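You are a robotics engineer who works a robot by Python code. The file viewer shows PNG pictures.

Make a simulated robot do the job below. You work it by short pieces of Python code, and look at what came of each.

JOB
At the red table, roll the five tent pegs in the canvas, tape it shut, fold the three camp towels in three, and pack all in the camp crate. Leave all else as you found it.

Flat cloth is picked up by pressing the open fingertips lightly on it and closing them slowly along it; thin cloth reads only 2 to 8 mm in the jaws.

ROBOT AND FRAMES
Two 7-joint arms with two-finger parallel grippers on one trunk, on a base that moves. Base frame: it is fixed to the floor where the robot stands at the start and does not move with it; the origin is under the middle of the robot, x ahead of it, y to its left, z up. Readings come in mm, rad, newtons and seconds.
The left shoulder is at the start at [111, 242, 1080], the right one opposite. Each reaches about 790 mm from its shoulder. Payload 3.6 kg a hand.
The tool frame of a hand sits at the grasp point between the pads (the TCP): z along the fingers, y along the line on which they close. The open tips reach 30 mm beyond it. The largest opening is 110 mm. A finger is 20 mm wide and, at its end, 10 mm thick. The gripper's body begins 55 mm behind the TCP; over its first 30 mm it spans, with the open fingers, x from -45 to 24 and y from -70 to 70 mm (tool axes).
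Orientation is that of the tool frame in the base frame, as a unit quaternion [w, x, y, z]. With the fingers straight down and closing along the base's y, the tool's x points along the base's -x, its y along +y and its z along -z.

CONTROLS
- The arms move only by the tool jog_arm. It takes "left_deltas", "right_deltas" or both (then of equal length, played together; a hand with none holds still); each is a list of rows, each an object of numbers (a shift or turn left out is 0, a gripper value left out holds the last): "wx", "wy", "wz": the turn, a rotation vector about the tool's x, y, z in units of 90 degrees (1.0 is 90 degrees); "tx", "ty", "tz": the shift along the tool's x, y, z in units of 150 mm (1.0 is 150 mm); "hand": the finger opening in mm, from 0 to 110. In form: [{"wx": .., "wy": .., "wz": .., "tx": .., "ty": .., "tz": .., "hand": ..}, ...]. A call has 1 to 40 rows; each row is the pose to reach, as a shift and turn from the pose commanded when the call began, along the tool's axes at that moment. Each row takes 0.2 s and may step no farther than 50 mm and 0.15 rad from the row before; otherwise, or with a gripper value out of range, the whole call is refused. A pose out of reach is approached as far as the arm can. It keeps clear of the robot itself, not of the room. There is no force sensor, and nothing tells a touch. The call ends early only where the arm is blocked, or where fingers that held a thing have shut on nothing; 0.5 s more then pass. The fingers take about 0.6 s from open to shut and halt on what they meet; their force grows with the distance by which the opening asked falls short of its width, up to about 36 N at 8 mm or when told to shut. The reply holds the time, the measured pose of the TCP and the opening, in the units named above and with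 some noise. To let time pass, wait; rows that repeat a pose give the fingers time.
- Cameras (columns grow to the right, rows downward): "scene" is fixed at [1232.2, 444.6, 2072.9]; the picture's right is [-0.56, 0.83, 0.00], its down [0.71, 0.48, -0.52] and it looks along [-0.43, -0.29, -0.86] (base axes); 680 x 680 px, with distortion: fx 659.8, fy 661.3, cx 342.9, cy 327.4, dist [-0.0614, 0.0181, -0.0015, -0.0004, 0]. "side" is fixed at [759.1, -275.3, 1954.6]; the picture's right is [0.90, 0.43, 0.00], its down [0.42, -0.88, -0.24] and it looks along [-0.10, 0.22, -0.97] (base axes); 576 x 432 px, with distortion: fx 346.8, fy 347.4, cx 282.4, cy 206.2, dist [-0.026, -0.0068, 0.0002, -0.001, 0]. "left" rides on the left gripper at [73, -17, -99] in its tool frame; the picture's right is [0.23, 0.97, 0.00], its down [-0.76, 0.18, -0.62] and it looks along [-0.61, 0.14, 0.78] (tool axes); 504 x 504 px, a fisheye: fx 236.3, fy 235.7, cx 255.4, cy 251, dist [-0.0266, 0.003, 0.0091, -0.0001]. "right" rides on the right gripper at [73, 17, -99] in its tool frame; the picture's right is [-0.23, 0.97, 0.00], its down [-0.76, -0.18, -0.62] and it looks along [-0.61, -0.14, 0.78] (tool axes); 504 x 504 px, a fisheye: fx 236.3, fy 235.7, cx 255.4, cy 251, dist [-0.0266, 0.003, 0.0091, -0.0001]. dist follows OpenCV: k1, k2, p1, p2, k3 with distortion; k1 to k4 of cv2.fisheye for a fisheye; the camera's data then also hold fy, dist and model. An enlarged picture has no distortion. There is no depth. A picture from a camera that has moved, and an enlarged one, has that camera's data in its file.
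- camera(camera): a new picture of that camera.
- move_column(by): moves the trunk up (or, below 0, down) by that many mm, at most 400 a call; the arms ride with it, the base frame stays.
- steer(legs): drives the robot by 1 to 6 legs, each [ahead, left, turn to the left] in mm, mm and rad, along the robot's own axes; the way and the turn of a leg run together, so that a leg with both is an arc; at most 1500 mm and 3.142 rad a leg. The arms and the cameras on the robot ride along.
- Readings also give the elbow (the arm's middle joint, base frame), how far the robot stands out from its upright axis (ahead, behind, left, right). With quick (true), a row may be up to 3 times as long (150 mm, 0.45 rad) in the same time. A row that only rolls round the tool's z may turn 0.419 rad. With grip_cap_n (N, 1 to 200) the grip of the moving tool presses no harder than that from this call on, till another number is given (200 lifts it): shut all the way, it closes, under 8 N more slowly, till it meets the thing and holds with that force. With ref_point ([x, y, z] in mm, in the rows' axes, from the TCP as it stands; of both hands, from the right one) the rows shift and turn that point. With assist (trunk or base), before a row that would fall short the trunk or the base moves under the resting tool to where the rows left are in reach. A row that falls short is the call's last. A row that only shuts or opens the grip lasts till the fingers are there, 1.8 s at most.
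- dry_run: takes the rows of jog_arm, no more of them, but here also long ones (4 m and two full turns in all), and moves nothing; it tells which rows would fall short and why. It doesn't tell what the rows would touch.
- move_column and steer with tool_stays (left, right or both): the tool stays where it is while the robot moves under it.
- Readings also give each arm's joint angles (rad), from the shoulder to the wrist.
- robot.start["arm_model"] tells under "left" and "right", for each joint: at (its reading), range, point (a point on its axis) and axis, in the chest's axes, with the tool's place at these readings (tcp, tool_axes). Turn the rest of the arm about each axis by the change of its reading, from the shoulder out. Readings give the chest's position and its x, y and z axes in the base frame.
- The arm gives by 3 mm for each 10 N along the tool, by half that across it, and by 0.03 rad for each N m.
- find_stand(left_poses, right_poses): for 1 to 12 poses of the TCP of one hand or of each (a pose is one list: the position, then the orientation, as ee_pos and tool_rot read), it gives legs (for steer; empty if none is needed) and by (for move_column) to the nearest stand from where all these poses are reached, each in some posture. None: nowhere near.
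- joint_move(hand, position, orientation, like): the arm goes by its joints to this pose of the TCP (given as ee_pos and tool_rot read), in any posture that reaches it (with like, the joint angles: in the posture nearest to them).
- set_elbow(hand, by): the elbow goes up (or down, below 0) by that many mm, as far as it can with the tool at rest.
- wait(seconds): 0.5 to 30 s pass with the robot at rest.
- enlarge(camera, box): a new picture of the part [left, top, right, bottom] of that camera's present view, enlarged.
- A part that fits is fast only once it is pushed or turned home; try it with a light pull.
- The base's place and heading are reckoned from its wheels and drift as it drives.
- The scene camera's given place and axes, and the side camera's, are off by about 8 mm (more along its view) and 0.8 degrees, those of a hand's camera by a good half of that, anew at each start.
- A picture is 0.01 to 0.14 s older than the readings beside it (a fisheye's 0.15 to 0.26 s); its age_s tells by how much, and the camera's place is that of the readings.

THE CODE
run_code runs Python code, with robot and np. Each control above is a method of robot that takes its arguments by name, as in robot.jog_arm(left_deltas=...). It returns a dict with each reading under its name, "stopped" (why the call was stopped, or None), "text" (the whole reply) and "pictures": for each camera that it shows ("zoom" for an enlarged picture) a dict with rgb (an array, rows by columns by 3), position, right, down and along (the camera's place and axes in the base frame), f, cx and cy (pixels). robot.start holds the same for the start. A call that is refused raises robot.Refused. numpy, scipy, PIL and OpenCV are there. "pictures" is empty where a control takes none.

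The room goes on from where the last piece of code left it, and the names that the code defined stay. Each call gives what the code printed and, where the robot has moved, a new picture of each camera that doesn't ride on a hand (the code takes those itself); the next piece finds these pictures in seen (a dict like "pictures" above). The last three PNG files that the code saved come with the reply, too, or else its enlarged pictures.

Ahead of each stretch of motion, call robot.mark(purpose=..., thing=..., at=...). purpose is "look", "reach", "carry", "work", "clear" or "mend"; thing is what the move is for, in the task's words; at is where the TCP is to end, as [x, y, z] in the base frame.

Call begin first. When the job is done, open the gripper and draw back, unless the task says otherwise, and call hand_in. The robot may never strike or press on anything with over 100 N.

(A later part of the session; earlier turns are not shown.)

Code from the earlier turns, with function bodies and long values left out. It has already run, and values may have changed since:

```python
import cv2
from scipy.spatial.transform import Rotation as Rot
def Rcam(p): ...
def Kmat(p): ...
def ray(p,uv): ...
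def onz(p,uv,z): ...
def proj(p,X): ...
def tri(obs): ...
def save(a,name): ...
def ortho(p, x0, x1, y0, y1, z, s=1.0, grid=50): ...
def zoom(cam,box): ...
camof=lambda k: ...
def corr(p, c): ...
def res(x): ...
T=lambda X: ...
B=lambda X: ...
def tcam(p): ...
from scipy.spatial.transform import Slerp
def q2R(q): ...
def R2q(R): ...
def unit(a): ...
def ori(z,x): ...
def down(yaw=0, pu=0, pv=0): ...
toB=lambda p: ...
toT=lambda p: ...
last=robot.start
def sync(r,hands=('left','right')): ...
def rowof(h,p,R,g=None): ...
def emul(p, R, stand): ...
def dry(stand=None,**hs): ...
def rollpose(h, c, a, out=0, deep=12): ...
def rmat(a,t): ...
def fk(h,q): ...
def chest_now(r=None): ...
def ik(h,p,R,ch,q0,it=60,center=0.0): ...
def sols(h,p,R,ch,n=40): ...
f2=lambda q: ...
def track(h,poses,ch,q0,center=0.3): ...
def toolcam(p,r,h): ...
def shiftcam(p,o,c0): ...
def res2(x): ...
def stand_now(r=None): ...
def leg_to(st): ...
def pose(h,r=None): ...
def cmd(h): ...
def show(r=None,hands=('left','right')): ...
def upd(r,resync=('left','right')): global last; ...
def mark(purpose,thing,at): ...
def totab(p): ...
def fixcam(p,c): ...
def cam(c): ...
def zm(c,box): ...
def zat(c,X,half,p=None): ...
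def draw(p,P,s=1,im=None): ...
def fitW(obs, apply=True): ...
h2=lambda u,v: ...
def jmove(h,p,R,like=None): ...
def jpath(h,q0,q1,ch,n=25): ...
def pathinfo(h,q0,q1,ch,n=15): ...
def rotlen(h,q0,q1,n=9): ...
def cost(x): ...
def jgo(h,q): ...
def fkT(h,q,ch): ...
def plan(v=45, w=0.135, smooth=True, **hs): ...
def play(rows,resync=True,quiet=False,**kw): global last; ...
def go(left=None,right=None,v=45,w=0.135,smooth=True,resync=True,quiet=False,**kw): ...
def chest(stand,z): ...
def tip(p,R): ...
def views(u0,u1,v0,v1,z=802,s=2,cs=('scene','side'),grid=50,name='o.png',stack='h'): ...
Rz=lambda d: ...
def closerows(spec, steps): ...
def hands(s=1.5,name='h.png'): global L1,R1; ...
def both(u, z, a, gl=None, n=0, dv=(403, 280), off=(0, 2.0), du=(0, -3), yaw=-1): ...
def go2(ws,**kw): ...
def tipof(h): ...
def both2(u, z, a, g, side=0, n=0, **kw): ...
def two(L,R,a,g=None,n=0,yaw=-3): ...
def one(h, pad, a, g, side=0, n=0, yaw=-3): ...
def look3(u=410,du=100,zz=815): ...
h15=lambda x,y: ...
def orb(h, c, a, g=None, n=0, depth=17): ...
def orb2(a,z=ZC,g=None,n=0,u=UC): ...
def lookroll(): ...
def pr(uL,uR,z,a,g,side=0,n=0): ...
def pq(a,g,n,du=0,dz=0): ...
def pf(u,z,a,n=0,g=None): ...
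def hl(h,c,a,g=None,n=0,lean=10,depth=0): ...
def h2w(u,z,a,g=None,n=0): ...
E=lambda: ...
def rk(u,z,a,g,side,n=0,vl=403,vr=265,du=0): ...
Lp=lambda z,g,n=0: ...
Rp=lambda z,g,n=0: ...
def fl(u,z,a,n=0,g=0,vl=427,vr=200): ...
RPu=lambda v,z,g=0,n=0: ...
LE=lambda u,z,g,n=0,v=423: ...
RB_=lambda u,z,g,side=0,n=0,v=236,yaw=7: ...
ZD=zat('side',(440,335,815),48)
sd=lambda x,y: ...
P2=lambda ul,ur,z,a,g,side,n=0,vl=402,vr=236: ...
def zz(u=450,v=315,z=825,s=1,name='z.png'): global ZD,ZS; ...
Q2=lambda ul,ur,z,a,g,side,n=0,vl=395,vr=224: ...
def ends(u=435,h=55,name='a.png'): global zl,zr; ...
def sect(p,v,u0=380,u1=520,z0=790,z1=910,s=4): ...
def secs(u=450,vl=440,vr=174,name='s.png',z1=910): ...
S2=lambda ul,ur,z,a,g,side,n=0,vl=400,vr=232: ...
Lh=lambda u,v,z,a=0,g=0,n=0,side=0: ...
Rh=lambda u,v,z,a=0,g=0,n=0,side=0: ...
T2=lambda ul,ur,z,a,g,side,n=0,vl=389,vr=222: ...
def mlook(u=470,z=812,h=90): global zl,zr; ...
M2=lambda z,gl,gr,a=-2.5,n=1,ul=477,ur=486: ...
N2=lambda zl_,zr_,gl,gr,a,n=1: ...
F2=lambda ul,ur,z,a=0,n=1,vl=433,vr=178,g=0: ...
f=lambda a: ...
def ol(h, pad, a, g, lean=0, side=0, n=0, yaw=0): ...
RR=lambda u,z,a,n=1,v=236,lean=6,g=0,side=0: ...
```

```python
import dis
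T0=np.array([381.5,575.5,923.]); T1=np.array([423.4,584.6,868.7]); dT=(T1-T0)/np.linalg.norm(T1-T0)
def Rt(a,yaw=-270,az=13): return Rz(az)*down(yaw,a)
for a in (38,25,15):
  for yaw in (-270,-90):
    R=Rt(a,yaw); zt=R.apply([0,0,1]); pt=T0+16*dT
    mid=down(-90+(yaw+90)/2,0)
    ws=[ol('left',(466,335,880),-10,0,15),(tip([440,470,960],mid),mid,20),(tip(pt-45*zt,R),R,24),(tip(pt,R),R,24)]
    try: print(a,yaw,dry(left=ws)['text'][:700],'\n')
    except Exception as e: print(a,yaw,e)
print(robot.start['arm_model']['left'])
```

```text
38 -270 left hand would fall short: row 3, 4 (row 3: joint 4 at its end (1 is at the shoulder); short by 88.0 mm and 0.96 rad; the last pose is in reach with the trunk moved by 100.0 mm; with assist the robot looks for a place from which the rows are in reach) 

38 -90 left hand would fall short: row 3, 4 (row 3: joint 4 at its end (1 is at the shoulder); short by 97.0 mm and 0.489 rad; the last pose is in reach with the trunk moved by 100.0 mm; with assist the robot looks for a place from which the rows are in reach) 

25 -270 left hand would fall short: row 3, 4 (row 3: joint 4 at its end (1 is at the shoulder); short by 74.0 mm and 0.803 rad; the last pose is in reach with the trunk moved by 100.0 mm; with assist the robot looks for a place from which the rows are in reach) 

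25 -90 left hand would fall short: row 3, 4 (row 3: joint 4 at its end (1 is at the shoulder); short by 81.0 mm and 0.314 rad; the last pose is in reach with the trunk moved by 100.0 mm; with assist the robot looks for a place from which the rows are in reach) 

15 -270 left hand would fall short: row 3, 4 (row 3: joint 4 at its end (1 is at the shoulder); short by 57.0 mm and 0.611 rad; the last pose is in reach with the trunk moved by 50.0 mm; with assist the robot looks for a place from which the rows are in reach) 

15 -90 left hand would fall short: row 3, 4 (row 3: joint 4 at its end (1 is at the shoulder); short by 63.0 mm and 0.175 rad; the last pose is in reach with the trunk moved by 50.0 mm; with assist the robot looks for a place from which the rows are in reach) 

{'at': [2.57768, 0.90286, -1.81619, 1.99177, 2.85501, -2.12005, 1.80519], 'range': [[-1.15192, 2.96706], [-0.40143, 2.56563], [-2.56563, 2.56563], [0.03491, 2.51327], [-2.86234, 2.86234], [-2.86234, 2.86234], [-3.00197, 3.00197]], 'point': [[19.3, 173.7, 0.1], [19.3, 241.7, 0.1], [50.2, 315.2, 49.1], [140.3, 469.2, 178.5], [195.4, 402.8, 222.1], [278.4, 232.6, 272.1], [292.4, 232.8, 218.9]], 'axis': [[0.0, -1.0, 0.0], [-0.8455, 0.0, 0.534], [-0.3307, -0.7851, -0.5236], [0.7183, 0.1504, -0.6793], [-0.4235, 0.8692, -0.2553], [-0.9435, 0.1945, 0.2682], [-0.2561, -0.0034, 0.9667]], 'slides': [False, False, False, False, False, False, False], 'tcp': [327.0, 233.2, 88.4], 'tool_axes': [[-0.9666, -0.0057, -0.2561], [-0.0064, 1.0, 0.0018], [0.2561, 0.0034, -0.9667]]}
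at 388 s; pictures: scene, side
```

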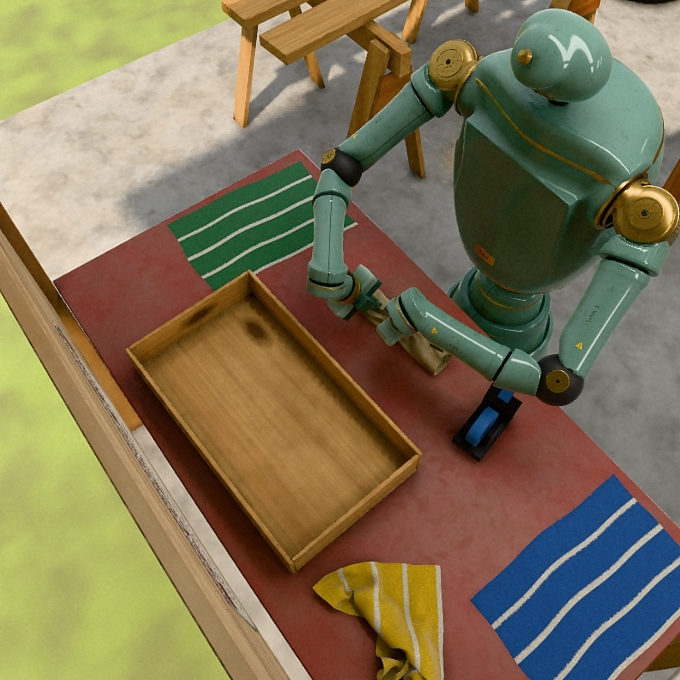

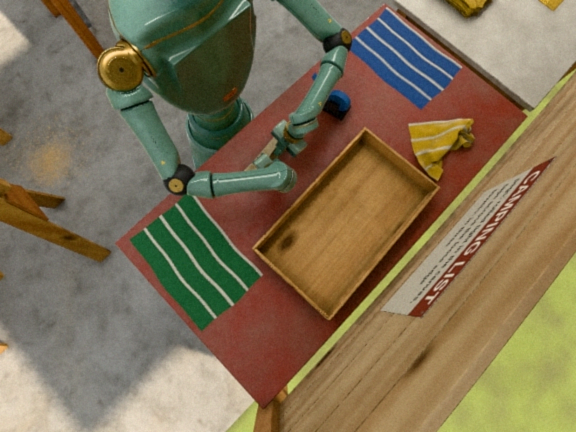

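```python
eW=Rz(13).apply([0,1,0])
for a in (0,8,14,20,26):
    R=Rt(a,-270); pt=T0+16*dT
    mid=down(-180,0)
    ws=[ol('left',(466,335,870),-10,0,15),(tip([440,440,905],mid),mid,20),(tip(pt-50*eW,R),R,24),(tip(pt,R),R,24)]
    try: print(a,dry(left=ws)['text'][:500],'\n')
    except Exception as e: print(a,e)
```

```text
0 every row is in reach 

8 left hand would fall short: row 4 (row 4: joint 4 at its end (1 is at the shoulder); short by 49.0 mm and 0.0 rad; the last pose is in reach with the trunk moved by 50.0 mm; with assist the robot looks for a place from which the rows are in reach) 

14 left hand would fall short: row 3, 4 (row 3: joint 4 at its end (1 is at the shoulder); short by 16.0 mm and 0.209 rad; the last pose is in reach with the trunk moved by 50.0 mm; with assist the robot looks for a place from which the rows are in reach) 

20 left hand would fall short: row 3, 4 (row 3: joint 4 at its end (1 is at the shoulder); short by 26.0 mm and 0.349 rad; the last pose is in reach with the trunk moved by 100.0 mm; with assist the robot looks for a place from which the rows are in reach) 

26 left hand would fall short: row 3, 4 (row 3: joint 4 at its end (1 is at the shoulder); short by 33.0 mm and 0.454 rad; the last pose is in reach with the trunk moved by 100.0 mm; with assist the robot looks for a place from which the rows are in reach) 

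at 388 s; pictures: scene, side
```

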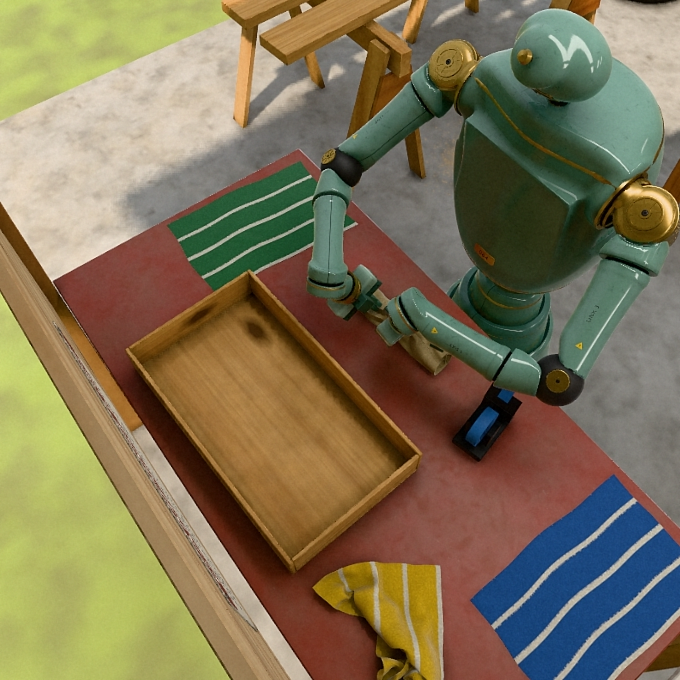

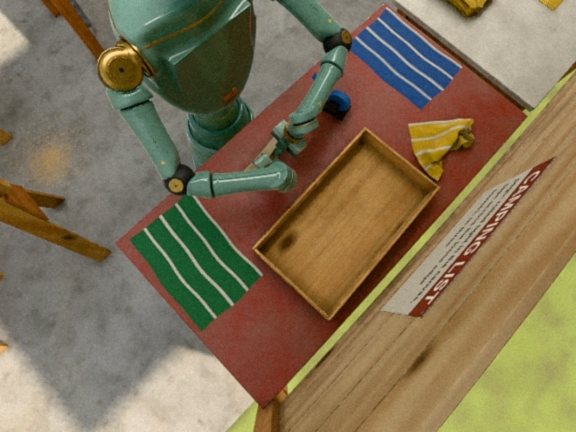

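```python
print(last['text'][:1500])
st=stand_now(); print(st)
```

```text
time: 387.5
left_ee_pos: [549.2, 151.5, 850.8]
left_tool_rot: [0.006, 0.789, 0.584, -0.188]
left_width: 0.0
left_joint angles: [1.075, 0.377, -1.358, 1.698, 1.775, -1.628, 0.185]
left_elbow: [584.9, 484.2, 1035.0]
right_ee_pos: [527.3, 64.1, 854.9]
right_tool_rot: [-0.123, -0.543, 0.788, 0.262]
right_width: 2.0
right_joint angles: [0.993, 0.326, -1.11, 1.403, 2.325, -2.386, 0.349]
right_elbow: [361.9, -123.1, 1017.9]
right joints allow a turn about the tool's z of: [3.491, -3.665]
trunk travel left (down, up): [-321.0, 442.0]
robot x, y, heading: [176.3, 276.9, -0.34]
stands out: [560.0, 310.0, 390.0, 390.0]
chest position: [223.4, 261.8, 1208.2]
chest axes: [[0.9349, -0.3307, -0.1291], [0.3335, 0.9428, -0.0001], [0.1217, -0.0429, 0.9916]]
[ 77.5 320.9  -0.5]
at 388 s; pictures: none, as the robot has not moved
```

```python
qL=np.array(last['left_joint angles']); qR=np.array(last['right_joint angles'])
def interp(ws,n=6):
    out=[]
    for a,b in zip(ws[:-1],ws[1:]):
        sl=Slerp([0,1],Rot.concatenate([a[1],b[1]]))
        for t in np.linspace(0,1,n+1)[1:]: out.append((a[0]*(1-t)+b[0]*t,sl(t)))
    return out
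for dz in (0,60,80,100):
    ch=chest(st,1208+dz)
    q,e,mg,el=ik('right',*cmd('right'),ch,qR); print('dz',dz,'right',np.round(q,2),round(e,4))
    for a in (20,28,36):
        R=Rt(a,-270); pt=T0+16*dT; mid=down(-180,5)
        ws=[cmd('left'),ol('left',(466,335,890),-10,0,15),(tip([440,440,915],mid),mid,20),(tip(pt-50*eW,R),R,24),(tip(pt,R),R,24)]
        o=track('left',interp(ws),ch,qL); print('   a',a,np.round(o[-1][0],2),'emax',round(max(x[1] for x in o),4),'mg',round(min(x[2] for x in o),2),'elbow',np.round(o[-1][3]))
```

```text
dz 0 right [ 1.   0.3 -1.1  1.3  2.3 -2.4  0.3] 0.0
   a 20 [ 2.   1.  -2.4  2.5  1.3 -1.4 -2.4] emax 0.1057 mg 0.0 elbow [ 322.  813. 1242.]
   a 28 [ 1.9  0.9 -2.4  2.5  1.1 -1.5 -2.2] emax 0.1555 mg 0.0 elbow [ 344.  796. 1233.]
   a 36 [ 1.7  0.8 -2.4  2.5  0.9 -1.8 -1.9] emax 0.1759 mg 0.0 elbow [ 361.  781. 1195.]
dz 60 right [ 0.8  0.1 -1.   1.   2.  -2.4  0. ] 0.0
   a 20 [ 1.1  1.1 -1.7  2.5  1.1 -1.7 -2.5] emax 0.0 mg 0.05 elbow [ 247.  833. 1186.]
   a 28 [ 1.   1.1 -1.7  2.5  0.9 -1.8 -2.4] emax 0.0 mg 0.0 elbow [ 240.  831. 1171.]
   a 36 [ 1.1  1.1 -2.   2.5  0.7 -1.9 -2.2] emax 0.0128 mg 0.0 elbow [ 261.  822. 1176.]
dz 80 right [ 0.8  0.1 -0.9  0.8  1.9 -2.3 -0.1] 0.0
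   a 20 [ 1.1  1.1 -1.7  2.4  1.1 -1.6 -2.5] emax 0.0 mg 0.12 elbow [ 245.  828. 1202.]
   a 28 [ 0.9  1.1 -1.7  2.4  0.9 -1.7 -2.4] emax 0.0 mg 0.08 elbow [ 236.  827. 1186.]
   a 36 [ 0.8  1.1 -1.7  2.5  0.7 -1.8 -2.3] emax 0.0 mg 0.06 elbow [ 225.  824. 1167.]
dz 100 right [ 0.8  0.  -0.9  0.7  1.8 -2.2 -0.3] 0.0001
   a 20 [ 1.   1.1 -1.8  2.3  1.  -1.6 -2.5] emax 0.0 mg 0.18 elbow [ 246.  823. 1216.]
   a 28 [ 0.9  1.1 -1.8  2.4  0.8 -1.7 -2.4] emax 0.0 mg 0.14 elbow [ 236.  822. 1199.]
   a 36 [ 0.8  1.1 -1.7  2.4  0.6 -1.8 -2.4] emax 0.0 mg 0.13 elbow [ 223.  820. 1180.]
at 388 s; pictures: none, as the robot has not moved
```

```python
Rhold=cmd('right'); 
mark('reach','tape',tip(T0+16*dT,Rt(30)))
r=robot.move_column(by=85,tool_stays='right'); upd(r); print(r['text'][:400]); show(); print(Rhold[0], pose('right')[0])
hands(); zz()
```

```text
time: 389.7
left_ee_pos: [548.3, 152.4, 933.6]
left_tool_rot: [0.005, 0.789, 0.585, -0.186]
left_width: 0.0
left_joint angles: [1.119, 0.365, -1.468, 1.607, 1.829, -1.513, 0.093]
left_elbow: [578.0, 482.1, 1144.9]
right_ee_pos: [527.2, 63.3, 853.6]
right_tool_rot: [-0.125, -0.543, 0.789, 0.26]
right_width: 2.0
right_joint angles: [0.815, 0.148, -0.969, 1.009, 1.958, -2.299, -0.016]
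right_elbow: [3
left t=389.7 [469.8 324.2 933.6] err [0. 0. 0.] z [-0.2, -0.31, -0.93] x [-0.07, 0.95, -0.3] w 0.0 q [1.12, 0.36, -1.47, 1.61, 1.83, -1.51, 0.09]
right t=389.7 [478.8 233.1 853.6] err [0. 0. 0.] z [-0.54, 0.1, -0.83] x [-0.06, -0.99, -0.09] w 2.0 q [0.82, 0.15, -0.97, 1.01, 1.96, -2.3, -0.02]
[479.2 232.9 854. ] [478.8 233.1 853.6]
at 390 s; pictures: scene, side, h.png, z.png
```

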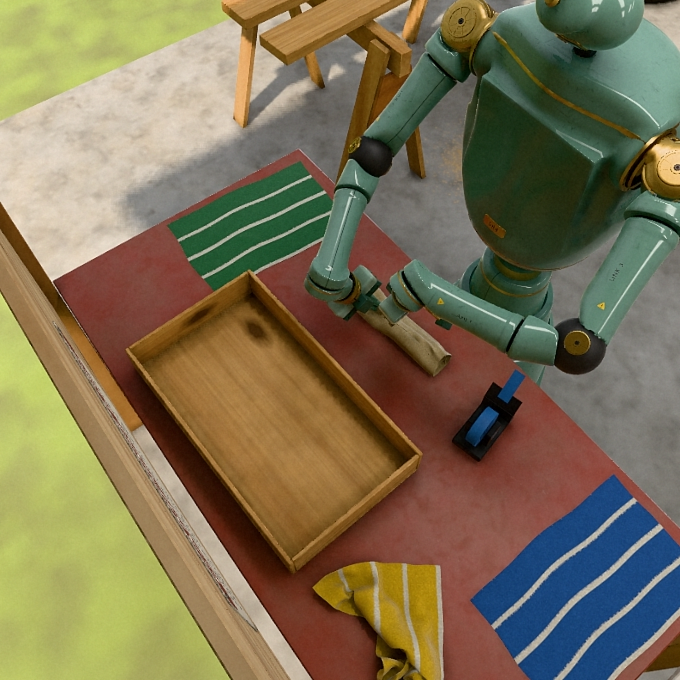

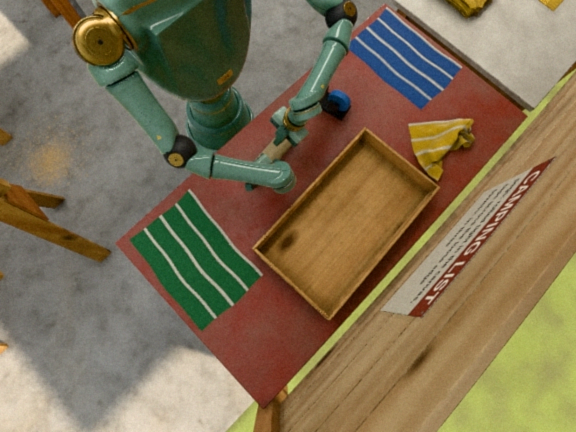

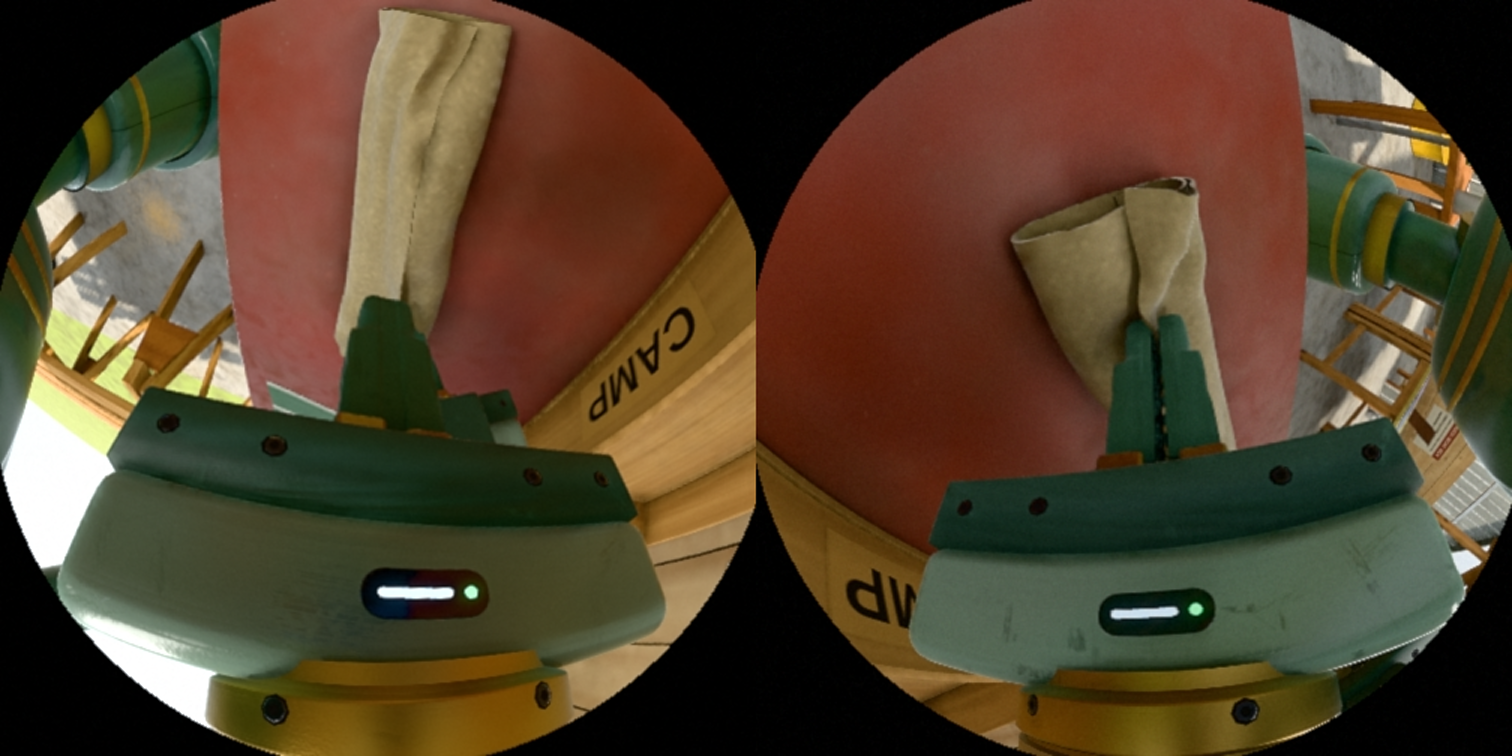

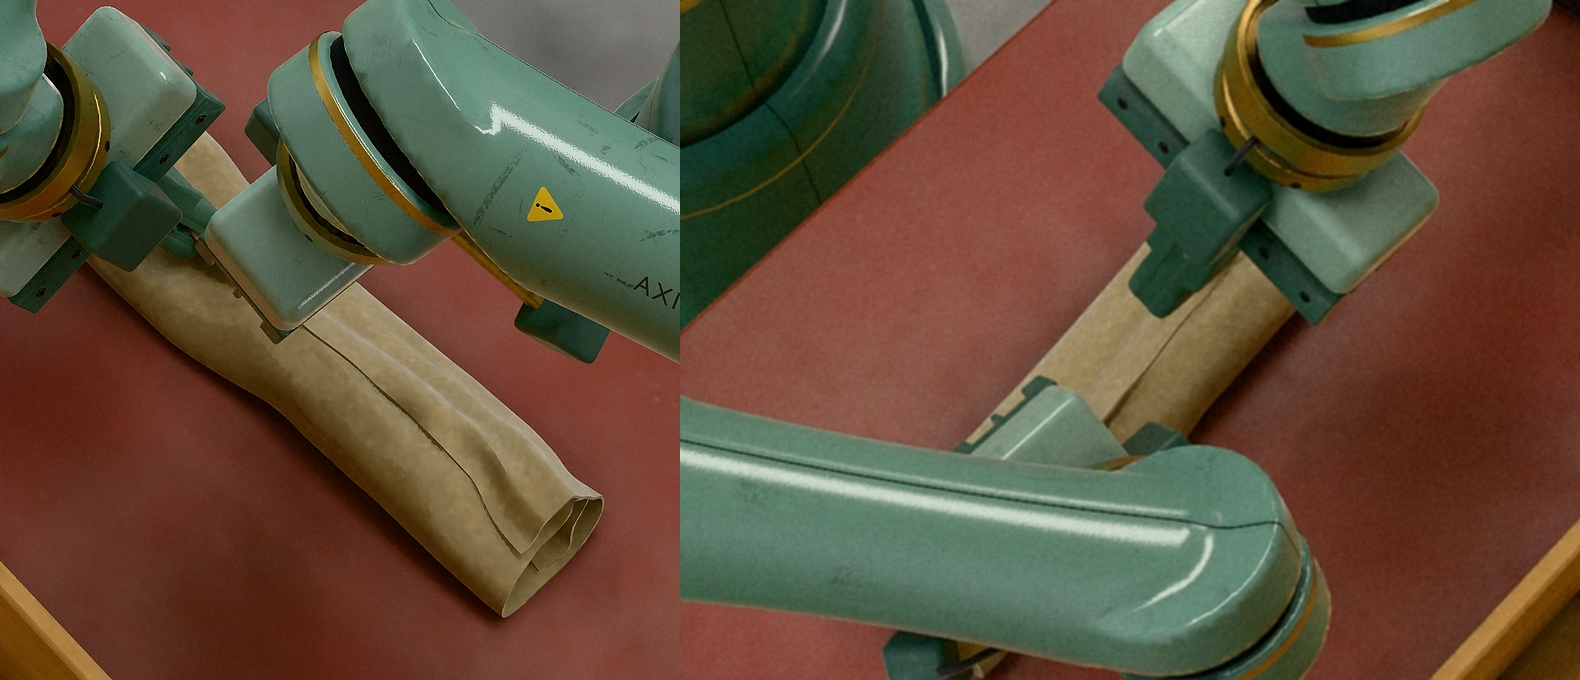

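```python
a=zat('scene',(420,585,880),45); 
im=f(a['rgb']).copy()
for X in [(378.8,587.1,922.7),(384.2,563.8,923.2),(420.7,596.2,868.5),(426.1,573,869)]:
    p=proj(a,[X])[0]; cv2.circle(im,(int(p[0]),int(p[1])),3,(255,255,0),-1)
save(im,'a.png')
R=Rt(32,-270); pt=T0+16*dT; mid=down(-180,5)
wsT=[(tip([450,400,915],down(-120,-4,-10)),down(-120,-4,-10),10),(tip([425,470,920],down(-190,14)),down(-190,14),22),(tip(pt-45*eW,R),R,30)]
print(dry(left=wsT+[(tip(pt,R),R,30)])['text'])
views(380,520,150,470,z=818,s=3,cs=('scene','left'),grid=20,name='o2.png',stack='v')
```

```text
every row is in reach
at 390 s; pictures: scene, side, a.png, o2.png
```

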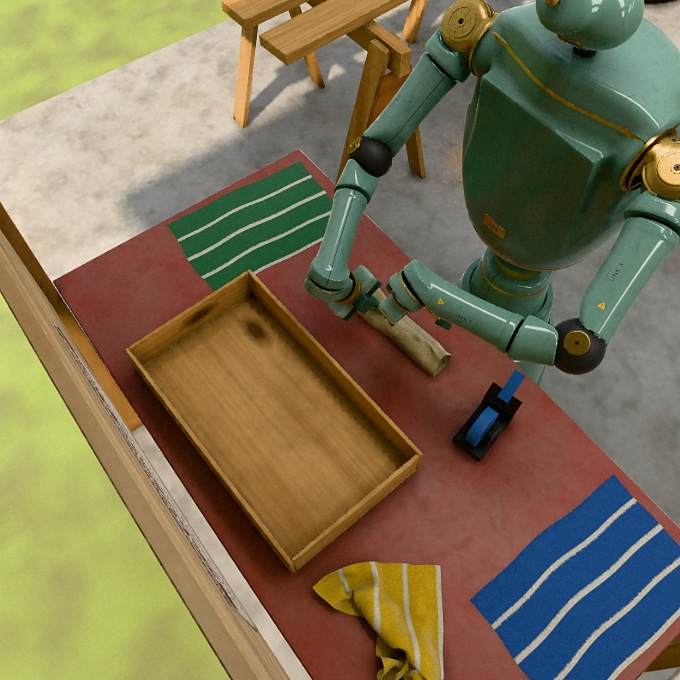

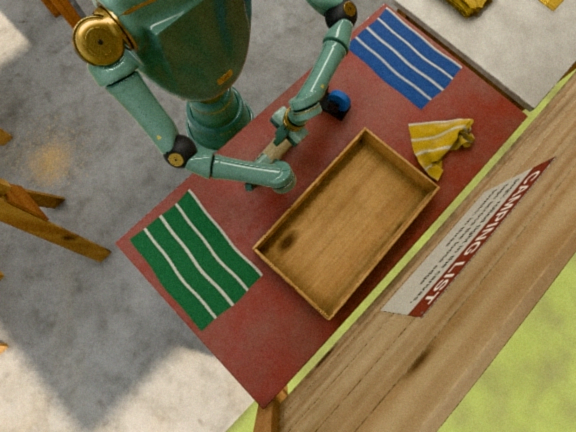

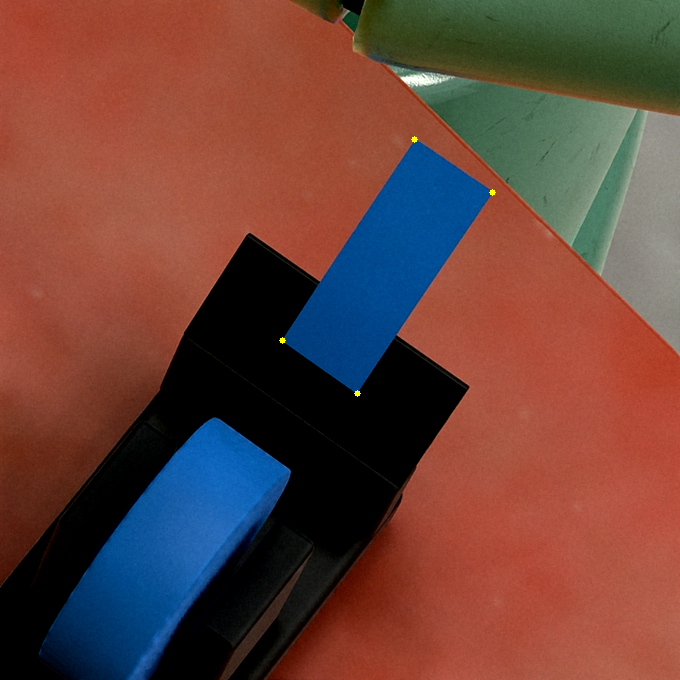

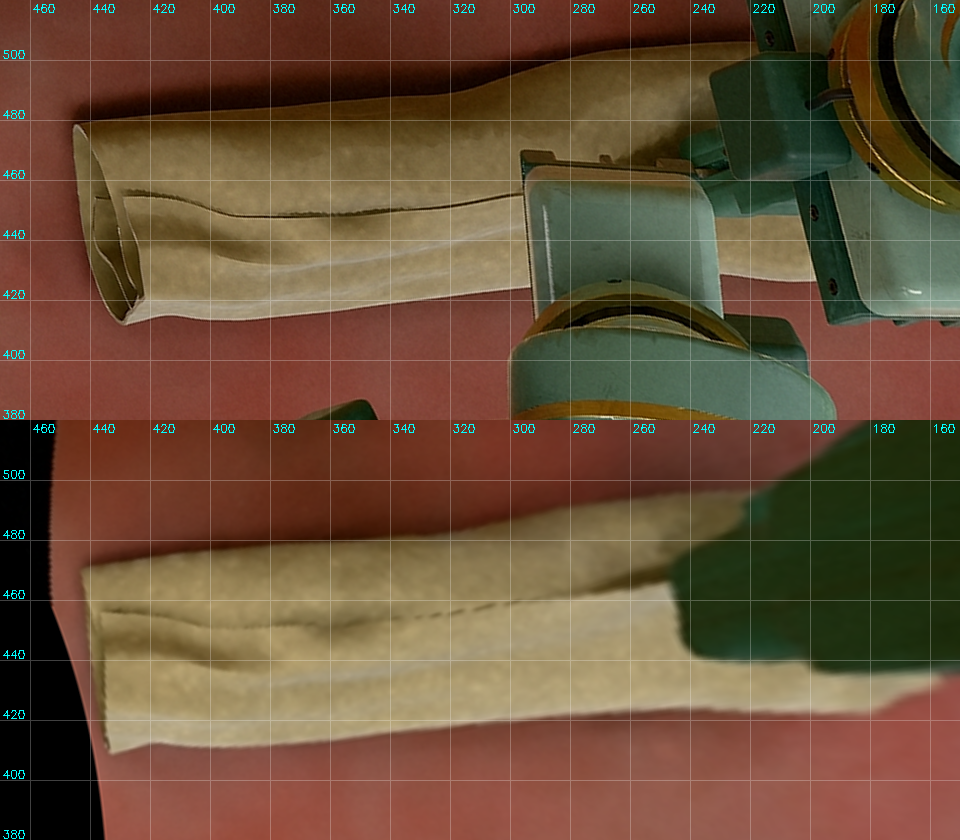

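```python
P0=robot.start['pictures']; print(P0.keys())
import glob,os
print([ (os.path.basename(x)) for x in sorted(glob.glob('*.png'),key=os.path.getmtime)])
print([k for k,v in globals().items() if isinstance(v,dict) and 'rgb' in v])
save(cv2.resize(P0['scene']['rgb'][240:440,320:520],None,fx=4,fy=4,interpolation=cv2.INTER_CUBIC),'a.png')
```

```text
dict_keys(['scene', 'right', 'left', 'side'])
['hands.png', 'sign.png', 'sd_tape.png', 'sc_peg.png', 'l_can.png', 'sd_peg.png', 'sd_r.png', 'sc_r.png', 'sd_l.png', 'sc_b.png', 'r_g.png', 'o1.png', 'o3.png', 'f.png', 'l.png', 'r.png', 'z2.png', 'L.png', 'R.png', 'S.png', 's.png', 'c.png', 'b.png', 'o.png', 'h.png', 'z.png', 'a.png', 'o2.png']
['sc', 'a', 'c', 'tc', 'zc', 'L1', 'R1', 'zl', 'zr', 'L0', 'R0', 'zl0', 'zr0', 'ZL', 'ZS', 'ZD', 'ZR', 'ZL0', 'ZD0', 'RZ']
at 390 s; pictures: a.png
```

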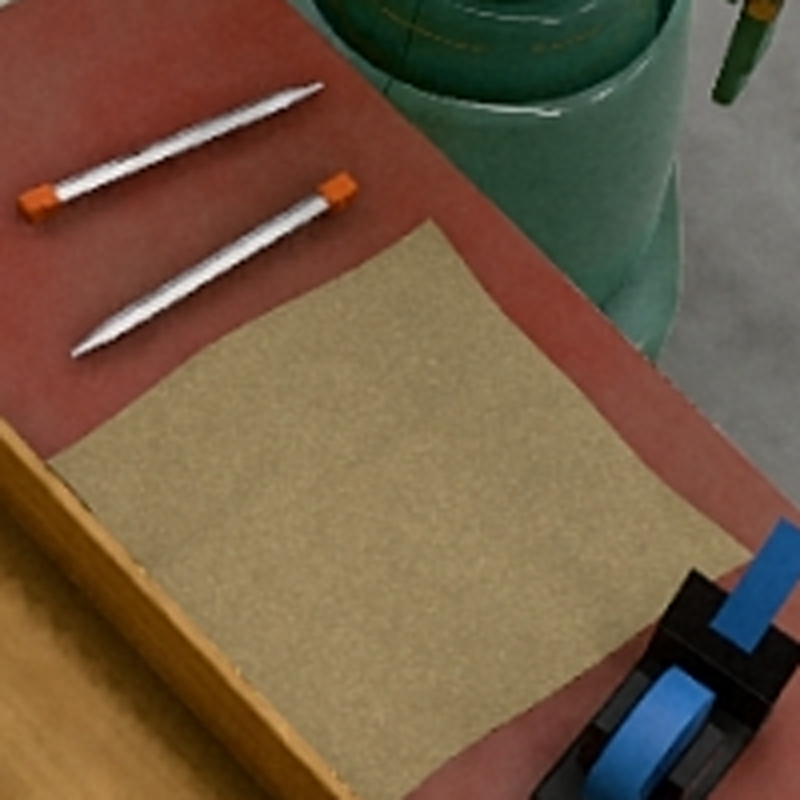

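```python
mark('reach','tape',tip(pt,R))
go(left=wsT,resync=False,w=0.145)
L1=cam('left'); ZS=zat('scene',(400,570,910),45)
im=cv2.resize(f(L1['rgb']),None,fx=1.35,fy=1.35)
for X in [(378.8,587.1,922.7),(384.2,563.8,923.2),(420.7,596.2,868.5),(426.1,573,869)]:
    p=proj(L1,[X])[0]*1.35; cv2.circle(im,(int(p[0]),int(p[1])),2,(255,255,0),-1)
save(np.hstack([im[:680,:680],ZS['rgb']]),'a.png')
```

```text
left t=394.8 [386.8 530.3 935.5] err [ 1.   0.1 -0.4] z [0.52, 0.12, -0.85] x [0.22, -0.98, -0.0] w 30.0 q [1.18, 0.87, -2.02, 2.45, 0.87, -1.94, -2.04]
at 395 s; pictures: scene, side, a.png
```

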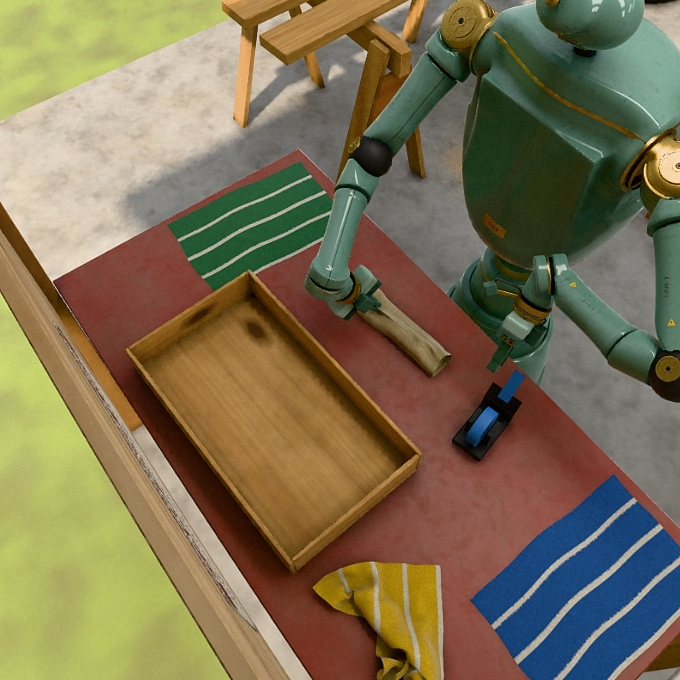

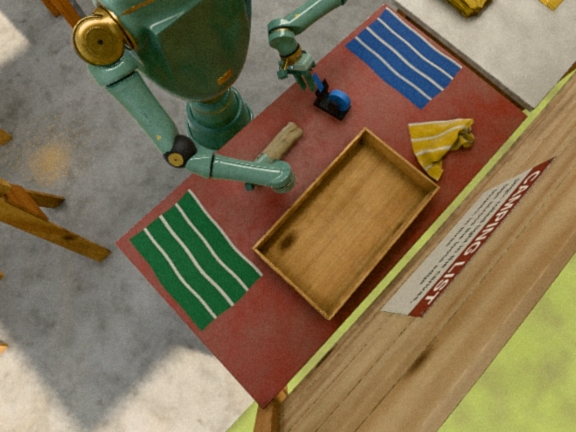

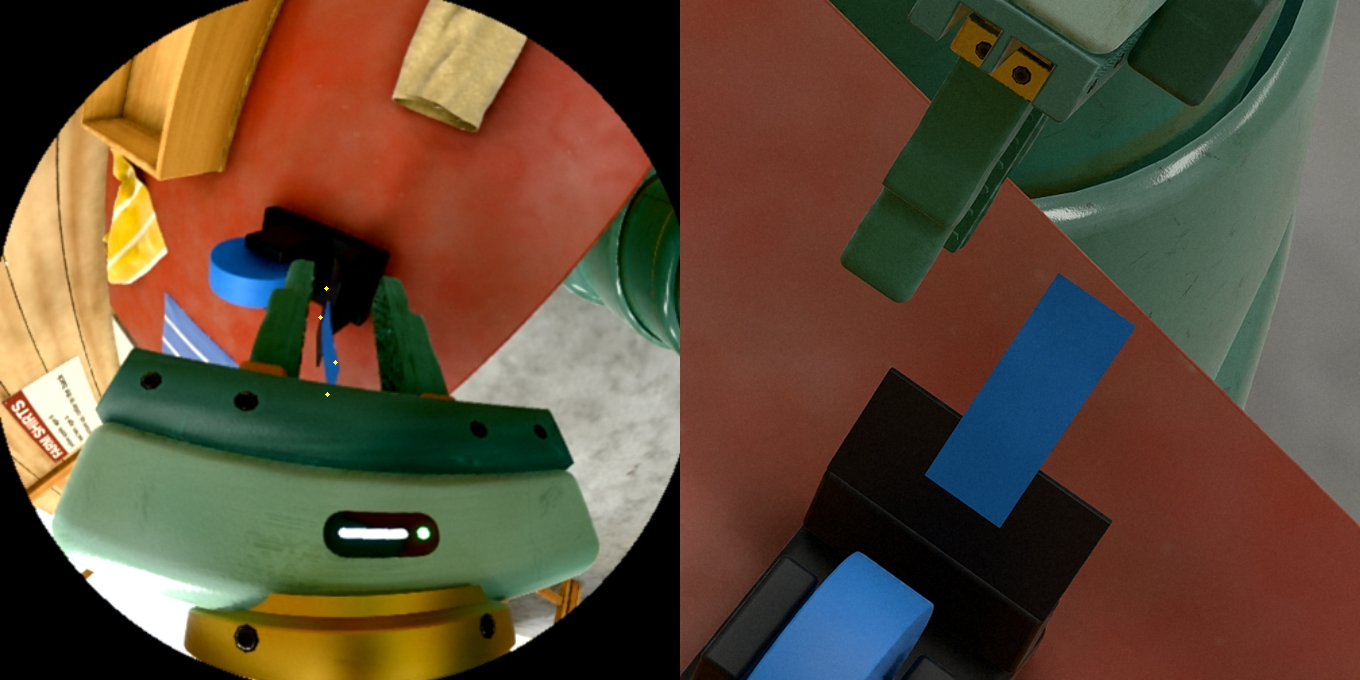

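```python
ZL=zm('left',[195,180,315,300]); im=cv2.resize(f(ZL['rgb']),None,fx=2,fy=2,interpolation=cv2.INTER_CUBIC)
TC=[(378.8,587.1,922.7),(384.2,563.8,923.2),(420.7,596.2,868.5),(426.1,573,869)]
for X in TC:
    p=proj(ZL,[X])[0]*2; cv2.circle(im,(int(p[0]),int(p[1])),3,(255,255,0),-1); print(p)
save(im,'a.png')
# fingertip outer corners of far finger as seen by scene
p,Rl=pose('left')
for sx in(-10,10):
    X=p+Rl.apply([sx,0,30])+25*Rl.apply([0,1,0])*np.sign(Rl.apply([0,1,0])[0]); print(X,proj(ZS,[X])[0])
```

```text
[402.9 928.5]
[452.9 740.5]
[362.5 474.8]
[396.6 302.6]
[420.8 548.3 923.3] [236.2 307.7]
[425.2 528.7 923.2] [172.  264.1]
at 395 s; pictures: a.png
```

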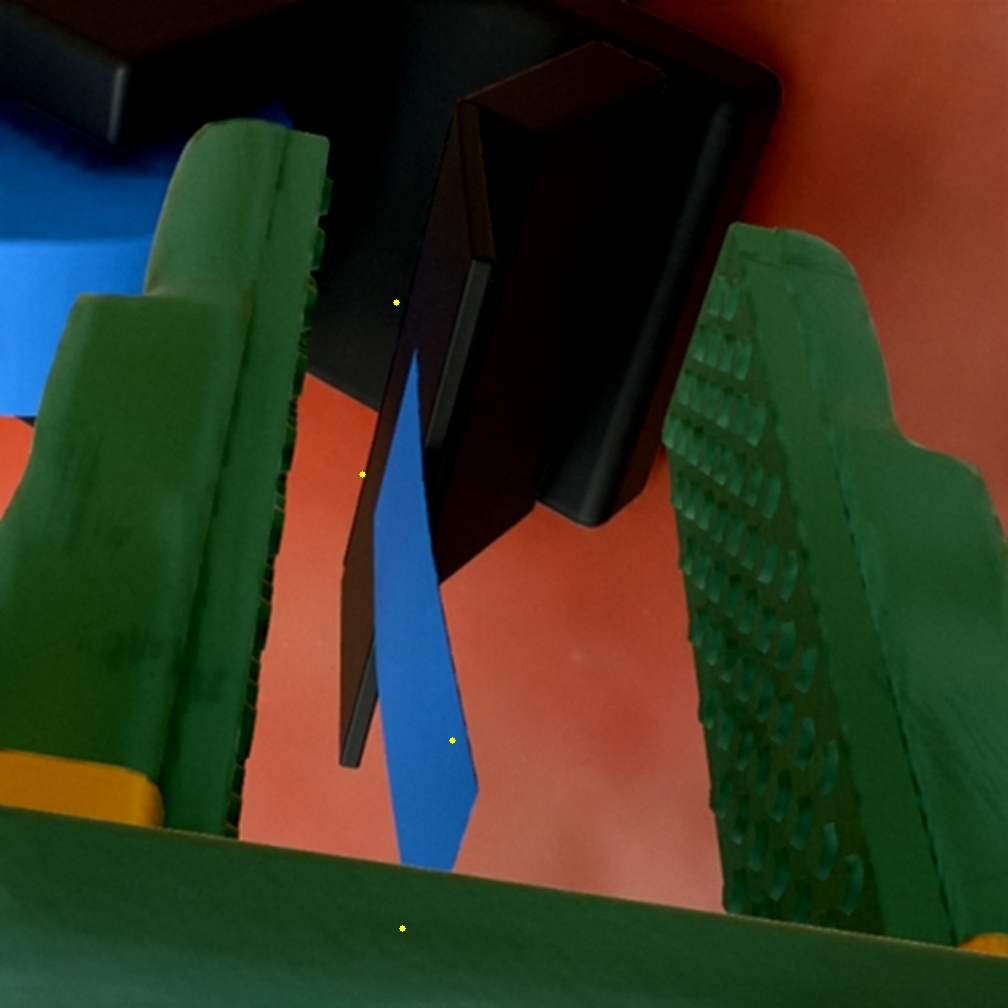

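```python
pt=T0+np.array([-2,3.5,0])+14.5*dT; R=Rt(34,-270)
mark('reach','tape',tip(pt,R))
go(left=[(tip(pt-12*eW,R),R,22,2),(tip(pt,R),R,16,2),(tip(pt,R),R,0,2)],resync=False,smooth=False)
def tl(X=(400,578,905),half=45,box=(195,180,315,300)):
    global ZL,ZS,ZD
    ZL=zm('left',list(box)); ZS=zat('scene',X,half); ZD=zat('side',X,half*0.8)
    rs=lambda a:cv2.resize(a,None,fx=560/a.shape[0],fy=560/a.shape[0],interpolation=cv2.INTER_CUBIC)
    save(np.hstack([rs(f(ZL['rgb'])),rs(ZS['rgb']),rs(ZD['rgb'])]),'a.png')
tl()
```

```text
left t=396.9 [374. 577. 936.] err [ 2.1 -0.1 -0.5] z [0.55, 0.12, -0.83] x [0.22, -0.98, -0.0] w 1.7 q [1.18, 1.06, -2.11, 2.5, 0.65, -1.81, -2.14]
at 397 s; pictures: scene, side, a.png
```

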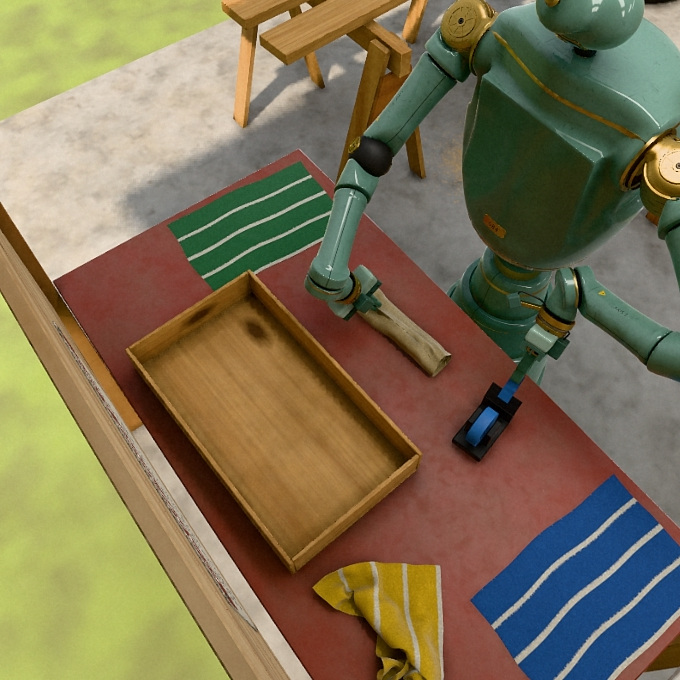

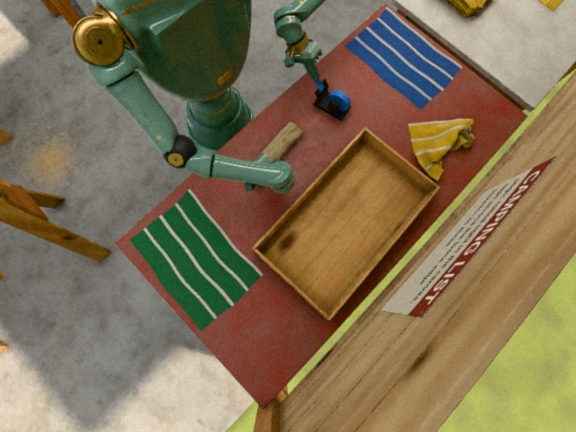

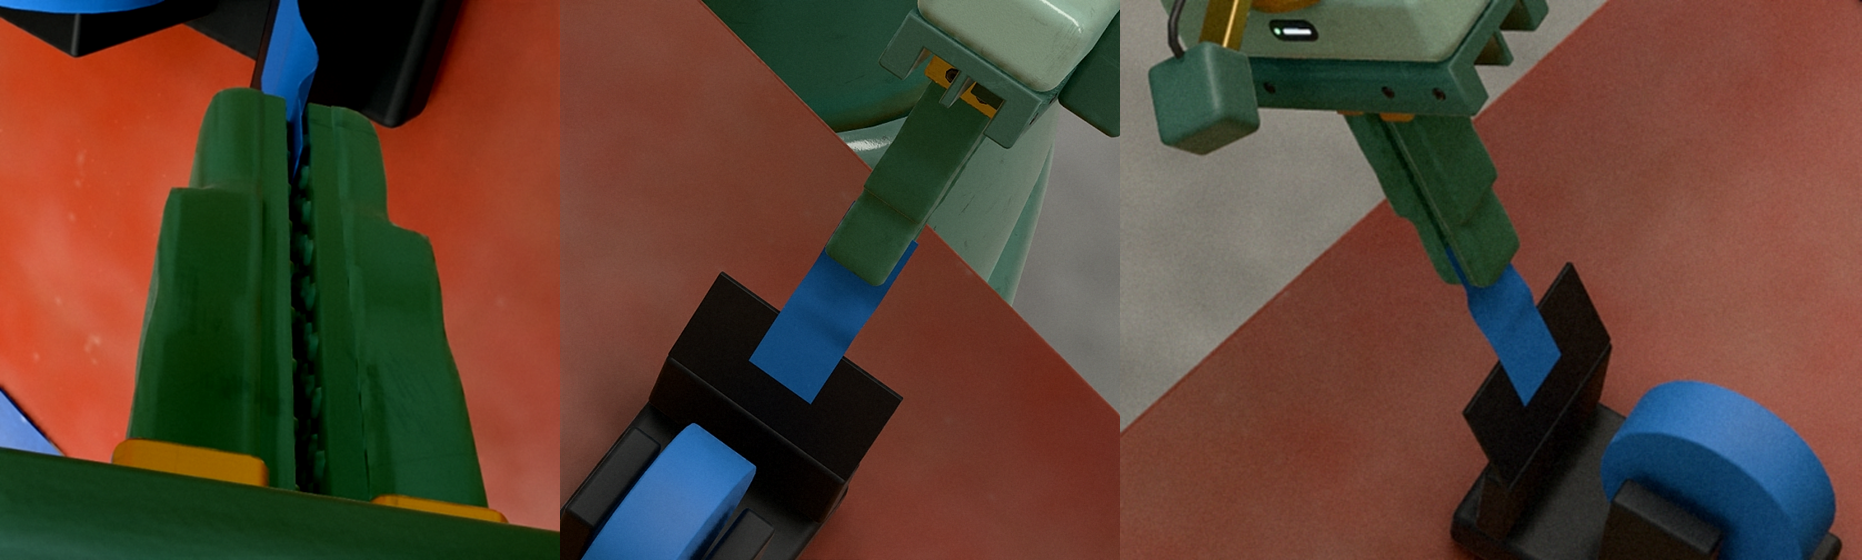

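```python
def TP(p,a,g=0,n=0,yaw=-270,az=13): R=Rt(a,yaw,az); return (tip(p,R),R,g,n)
ws=[TP((401,584,917),20,n=2),TP((417,587,921),4,n=2),TP((430,590,932),-6,n=2),TP((438,588,968),-8,n=2)]
print(dry(left=ws)['text'])
mark('work','tape',ws[-1][0])
go(left=ws,resync=False)
tl((430,588,925),55,(175,120,335,280))
```

```text
every row is in reach
left t=399.3 [443.5 588.5 998.2] err [ 1.4 -0.4  0.5] z [-0.13, -0.04, -0.99] x [0.22, -0.98, 0.01] w 1.7 q [1.58, 1.05, -1.86, 2.06, 1.99, -1.58, -3.01]
at 399 s; pictures: scene, side, a.png
```

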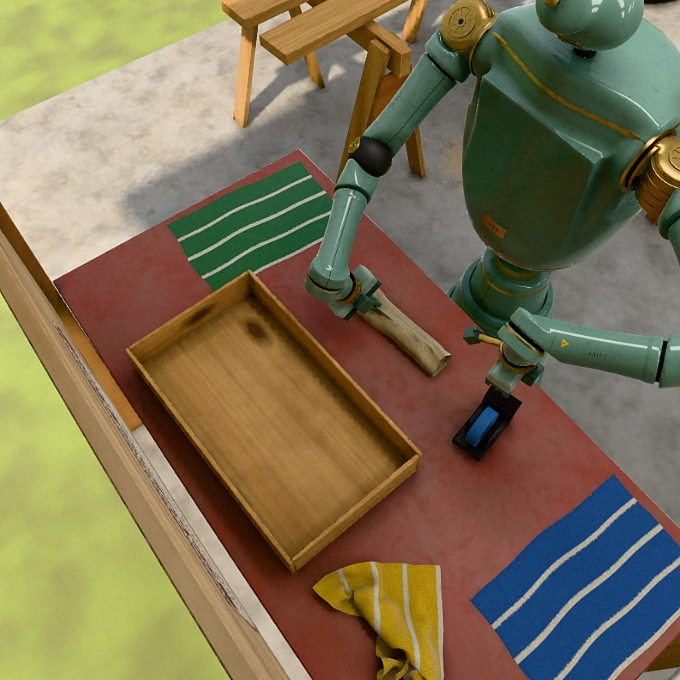

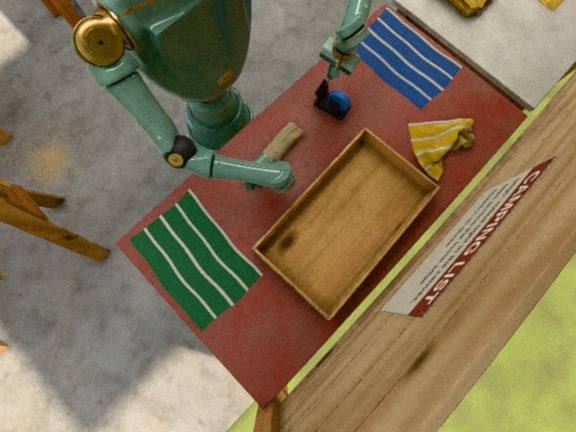

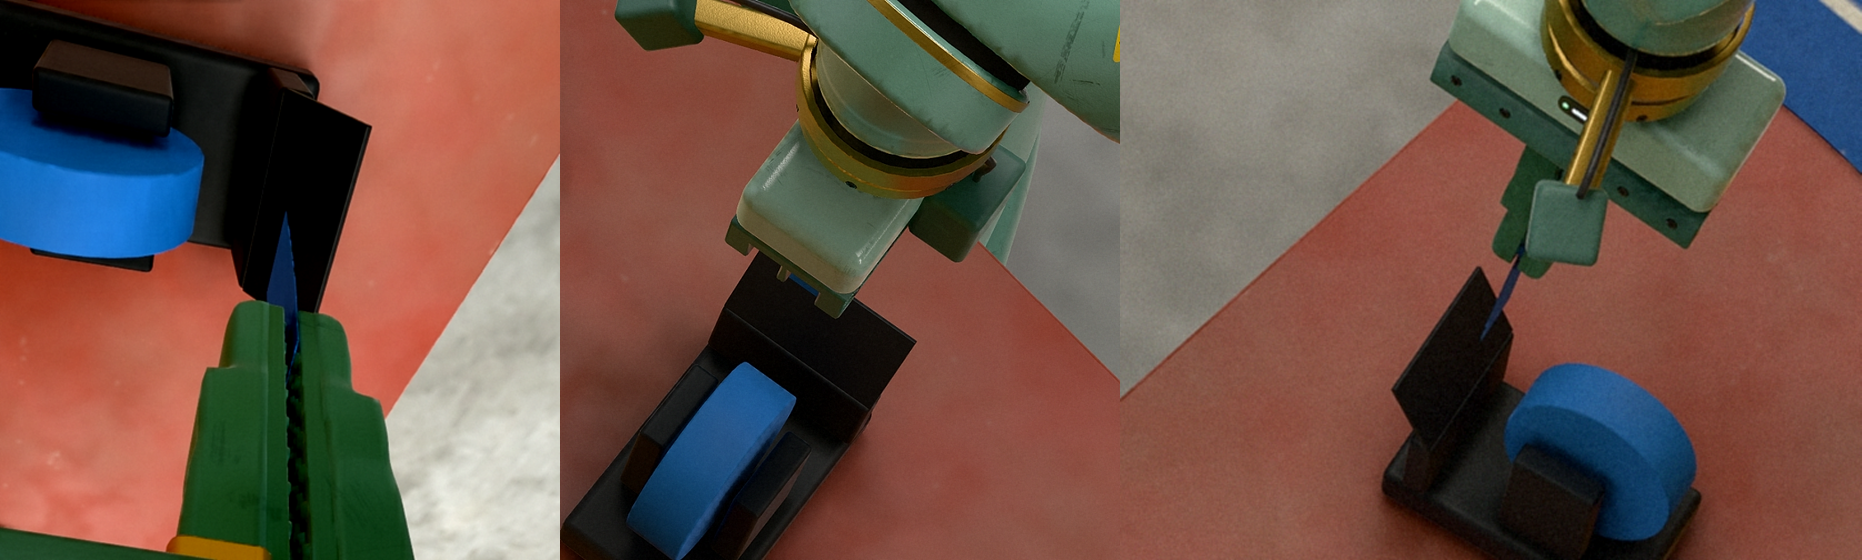

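```python
LT=lambda u,z,a,n=0,v=326,lean=6,g=0,side=0,yaw=2:ol('left',(u,v,z),a,g,lean,side,n,yaw)
m1=down(-200,-3,-3); m2=down(-130,-10,-6)
ws=[(tip([448,510,985],m1),m1,0),(tip([455,410,1000],m2),m2,0),LT(458,1005,-18,v=335)]
print(dry(left=ws)['text'])
ch=chest(st,1293-110)
o=track('left',interp([cmd('left')]+ws),chest(st,1293),np.array(last['left_joint angles'])); print(np.round(o[-1][0],2),max(x[1] for x in o))
o2=track('left',interp([LT(458,895,-18,v=335),LT(464,866,-45),LT(482,826,-50)]),ch,o[-1][0]); print(np.round(o2[-1][0],2),max(x[1] for x in o2))
```

```text
every row is in reach
[ 1.3  0.3 -1.5  1.5  2.3 -1.9  0.3] 4.252548440793665e-09
[ 1.2 -0.  -1.3  0.7  2.7 -2.5  0.3] 9.058636768107439e-08
at 399 s; pictures: scene, side
```

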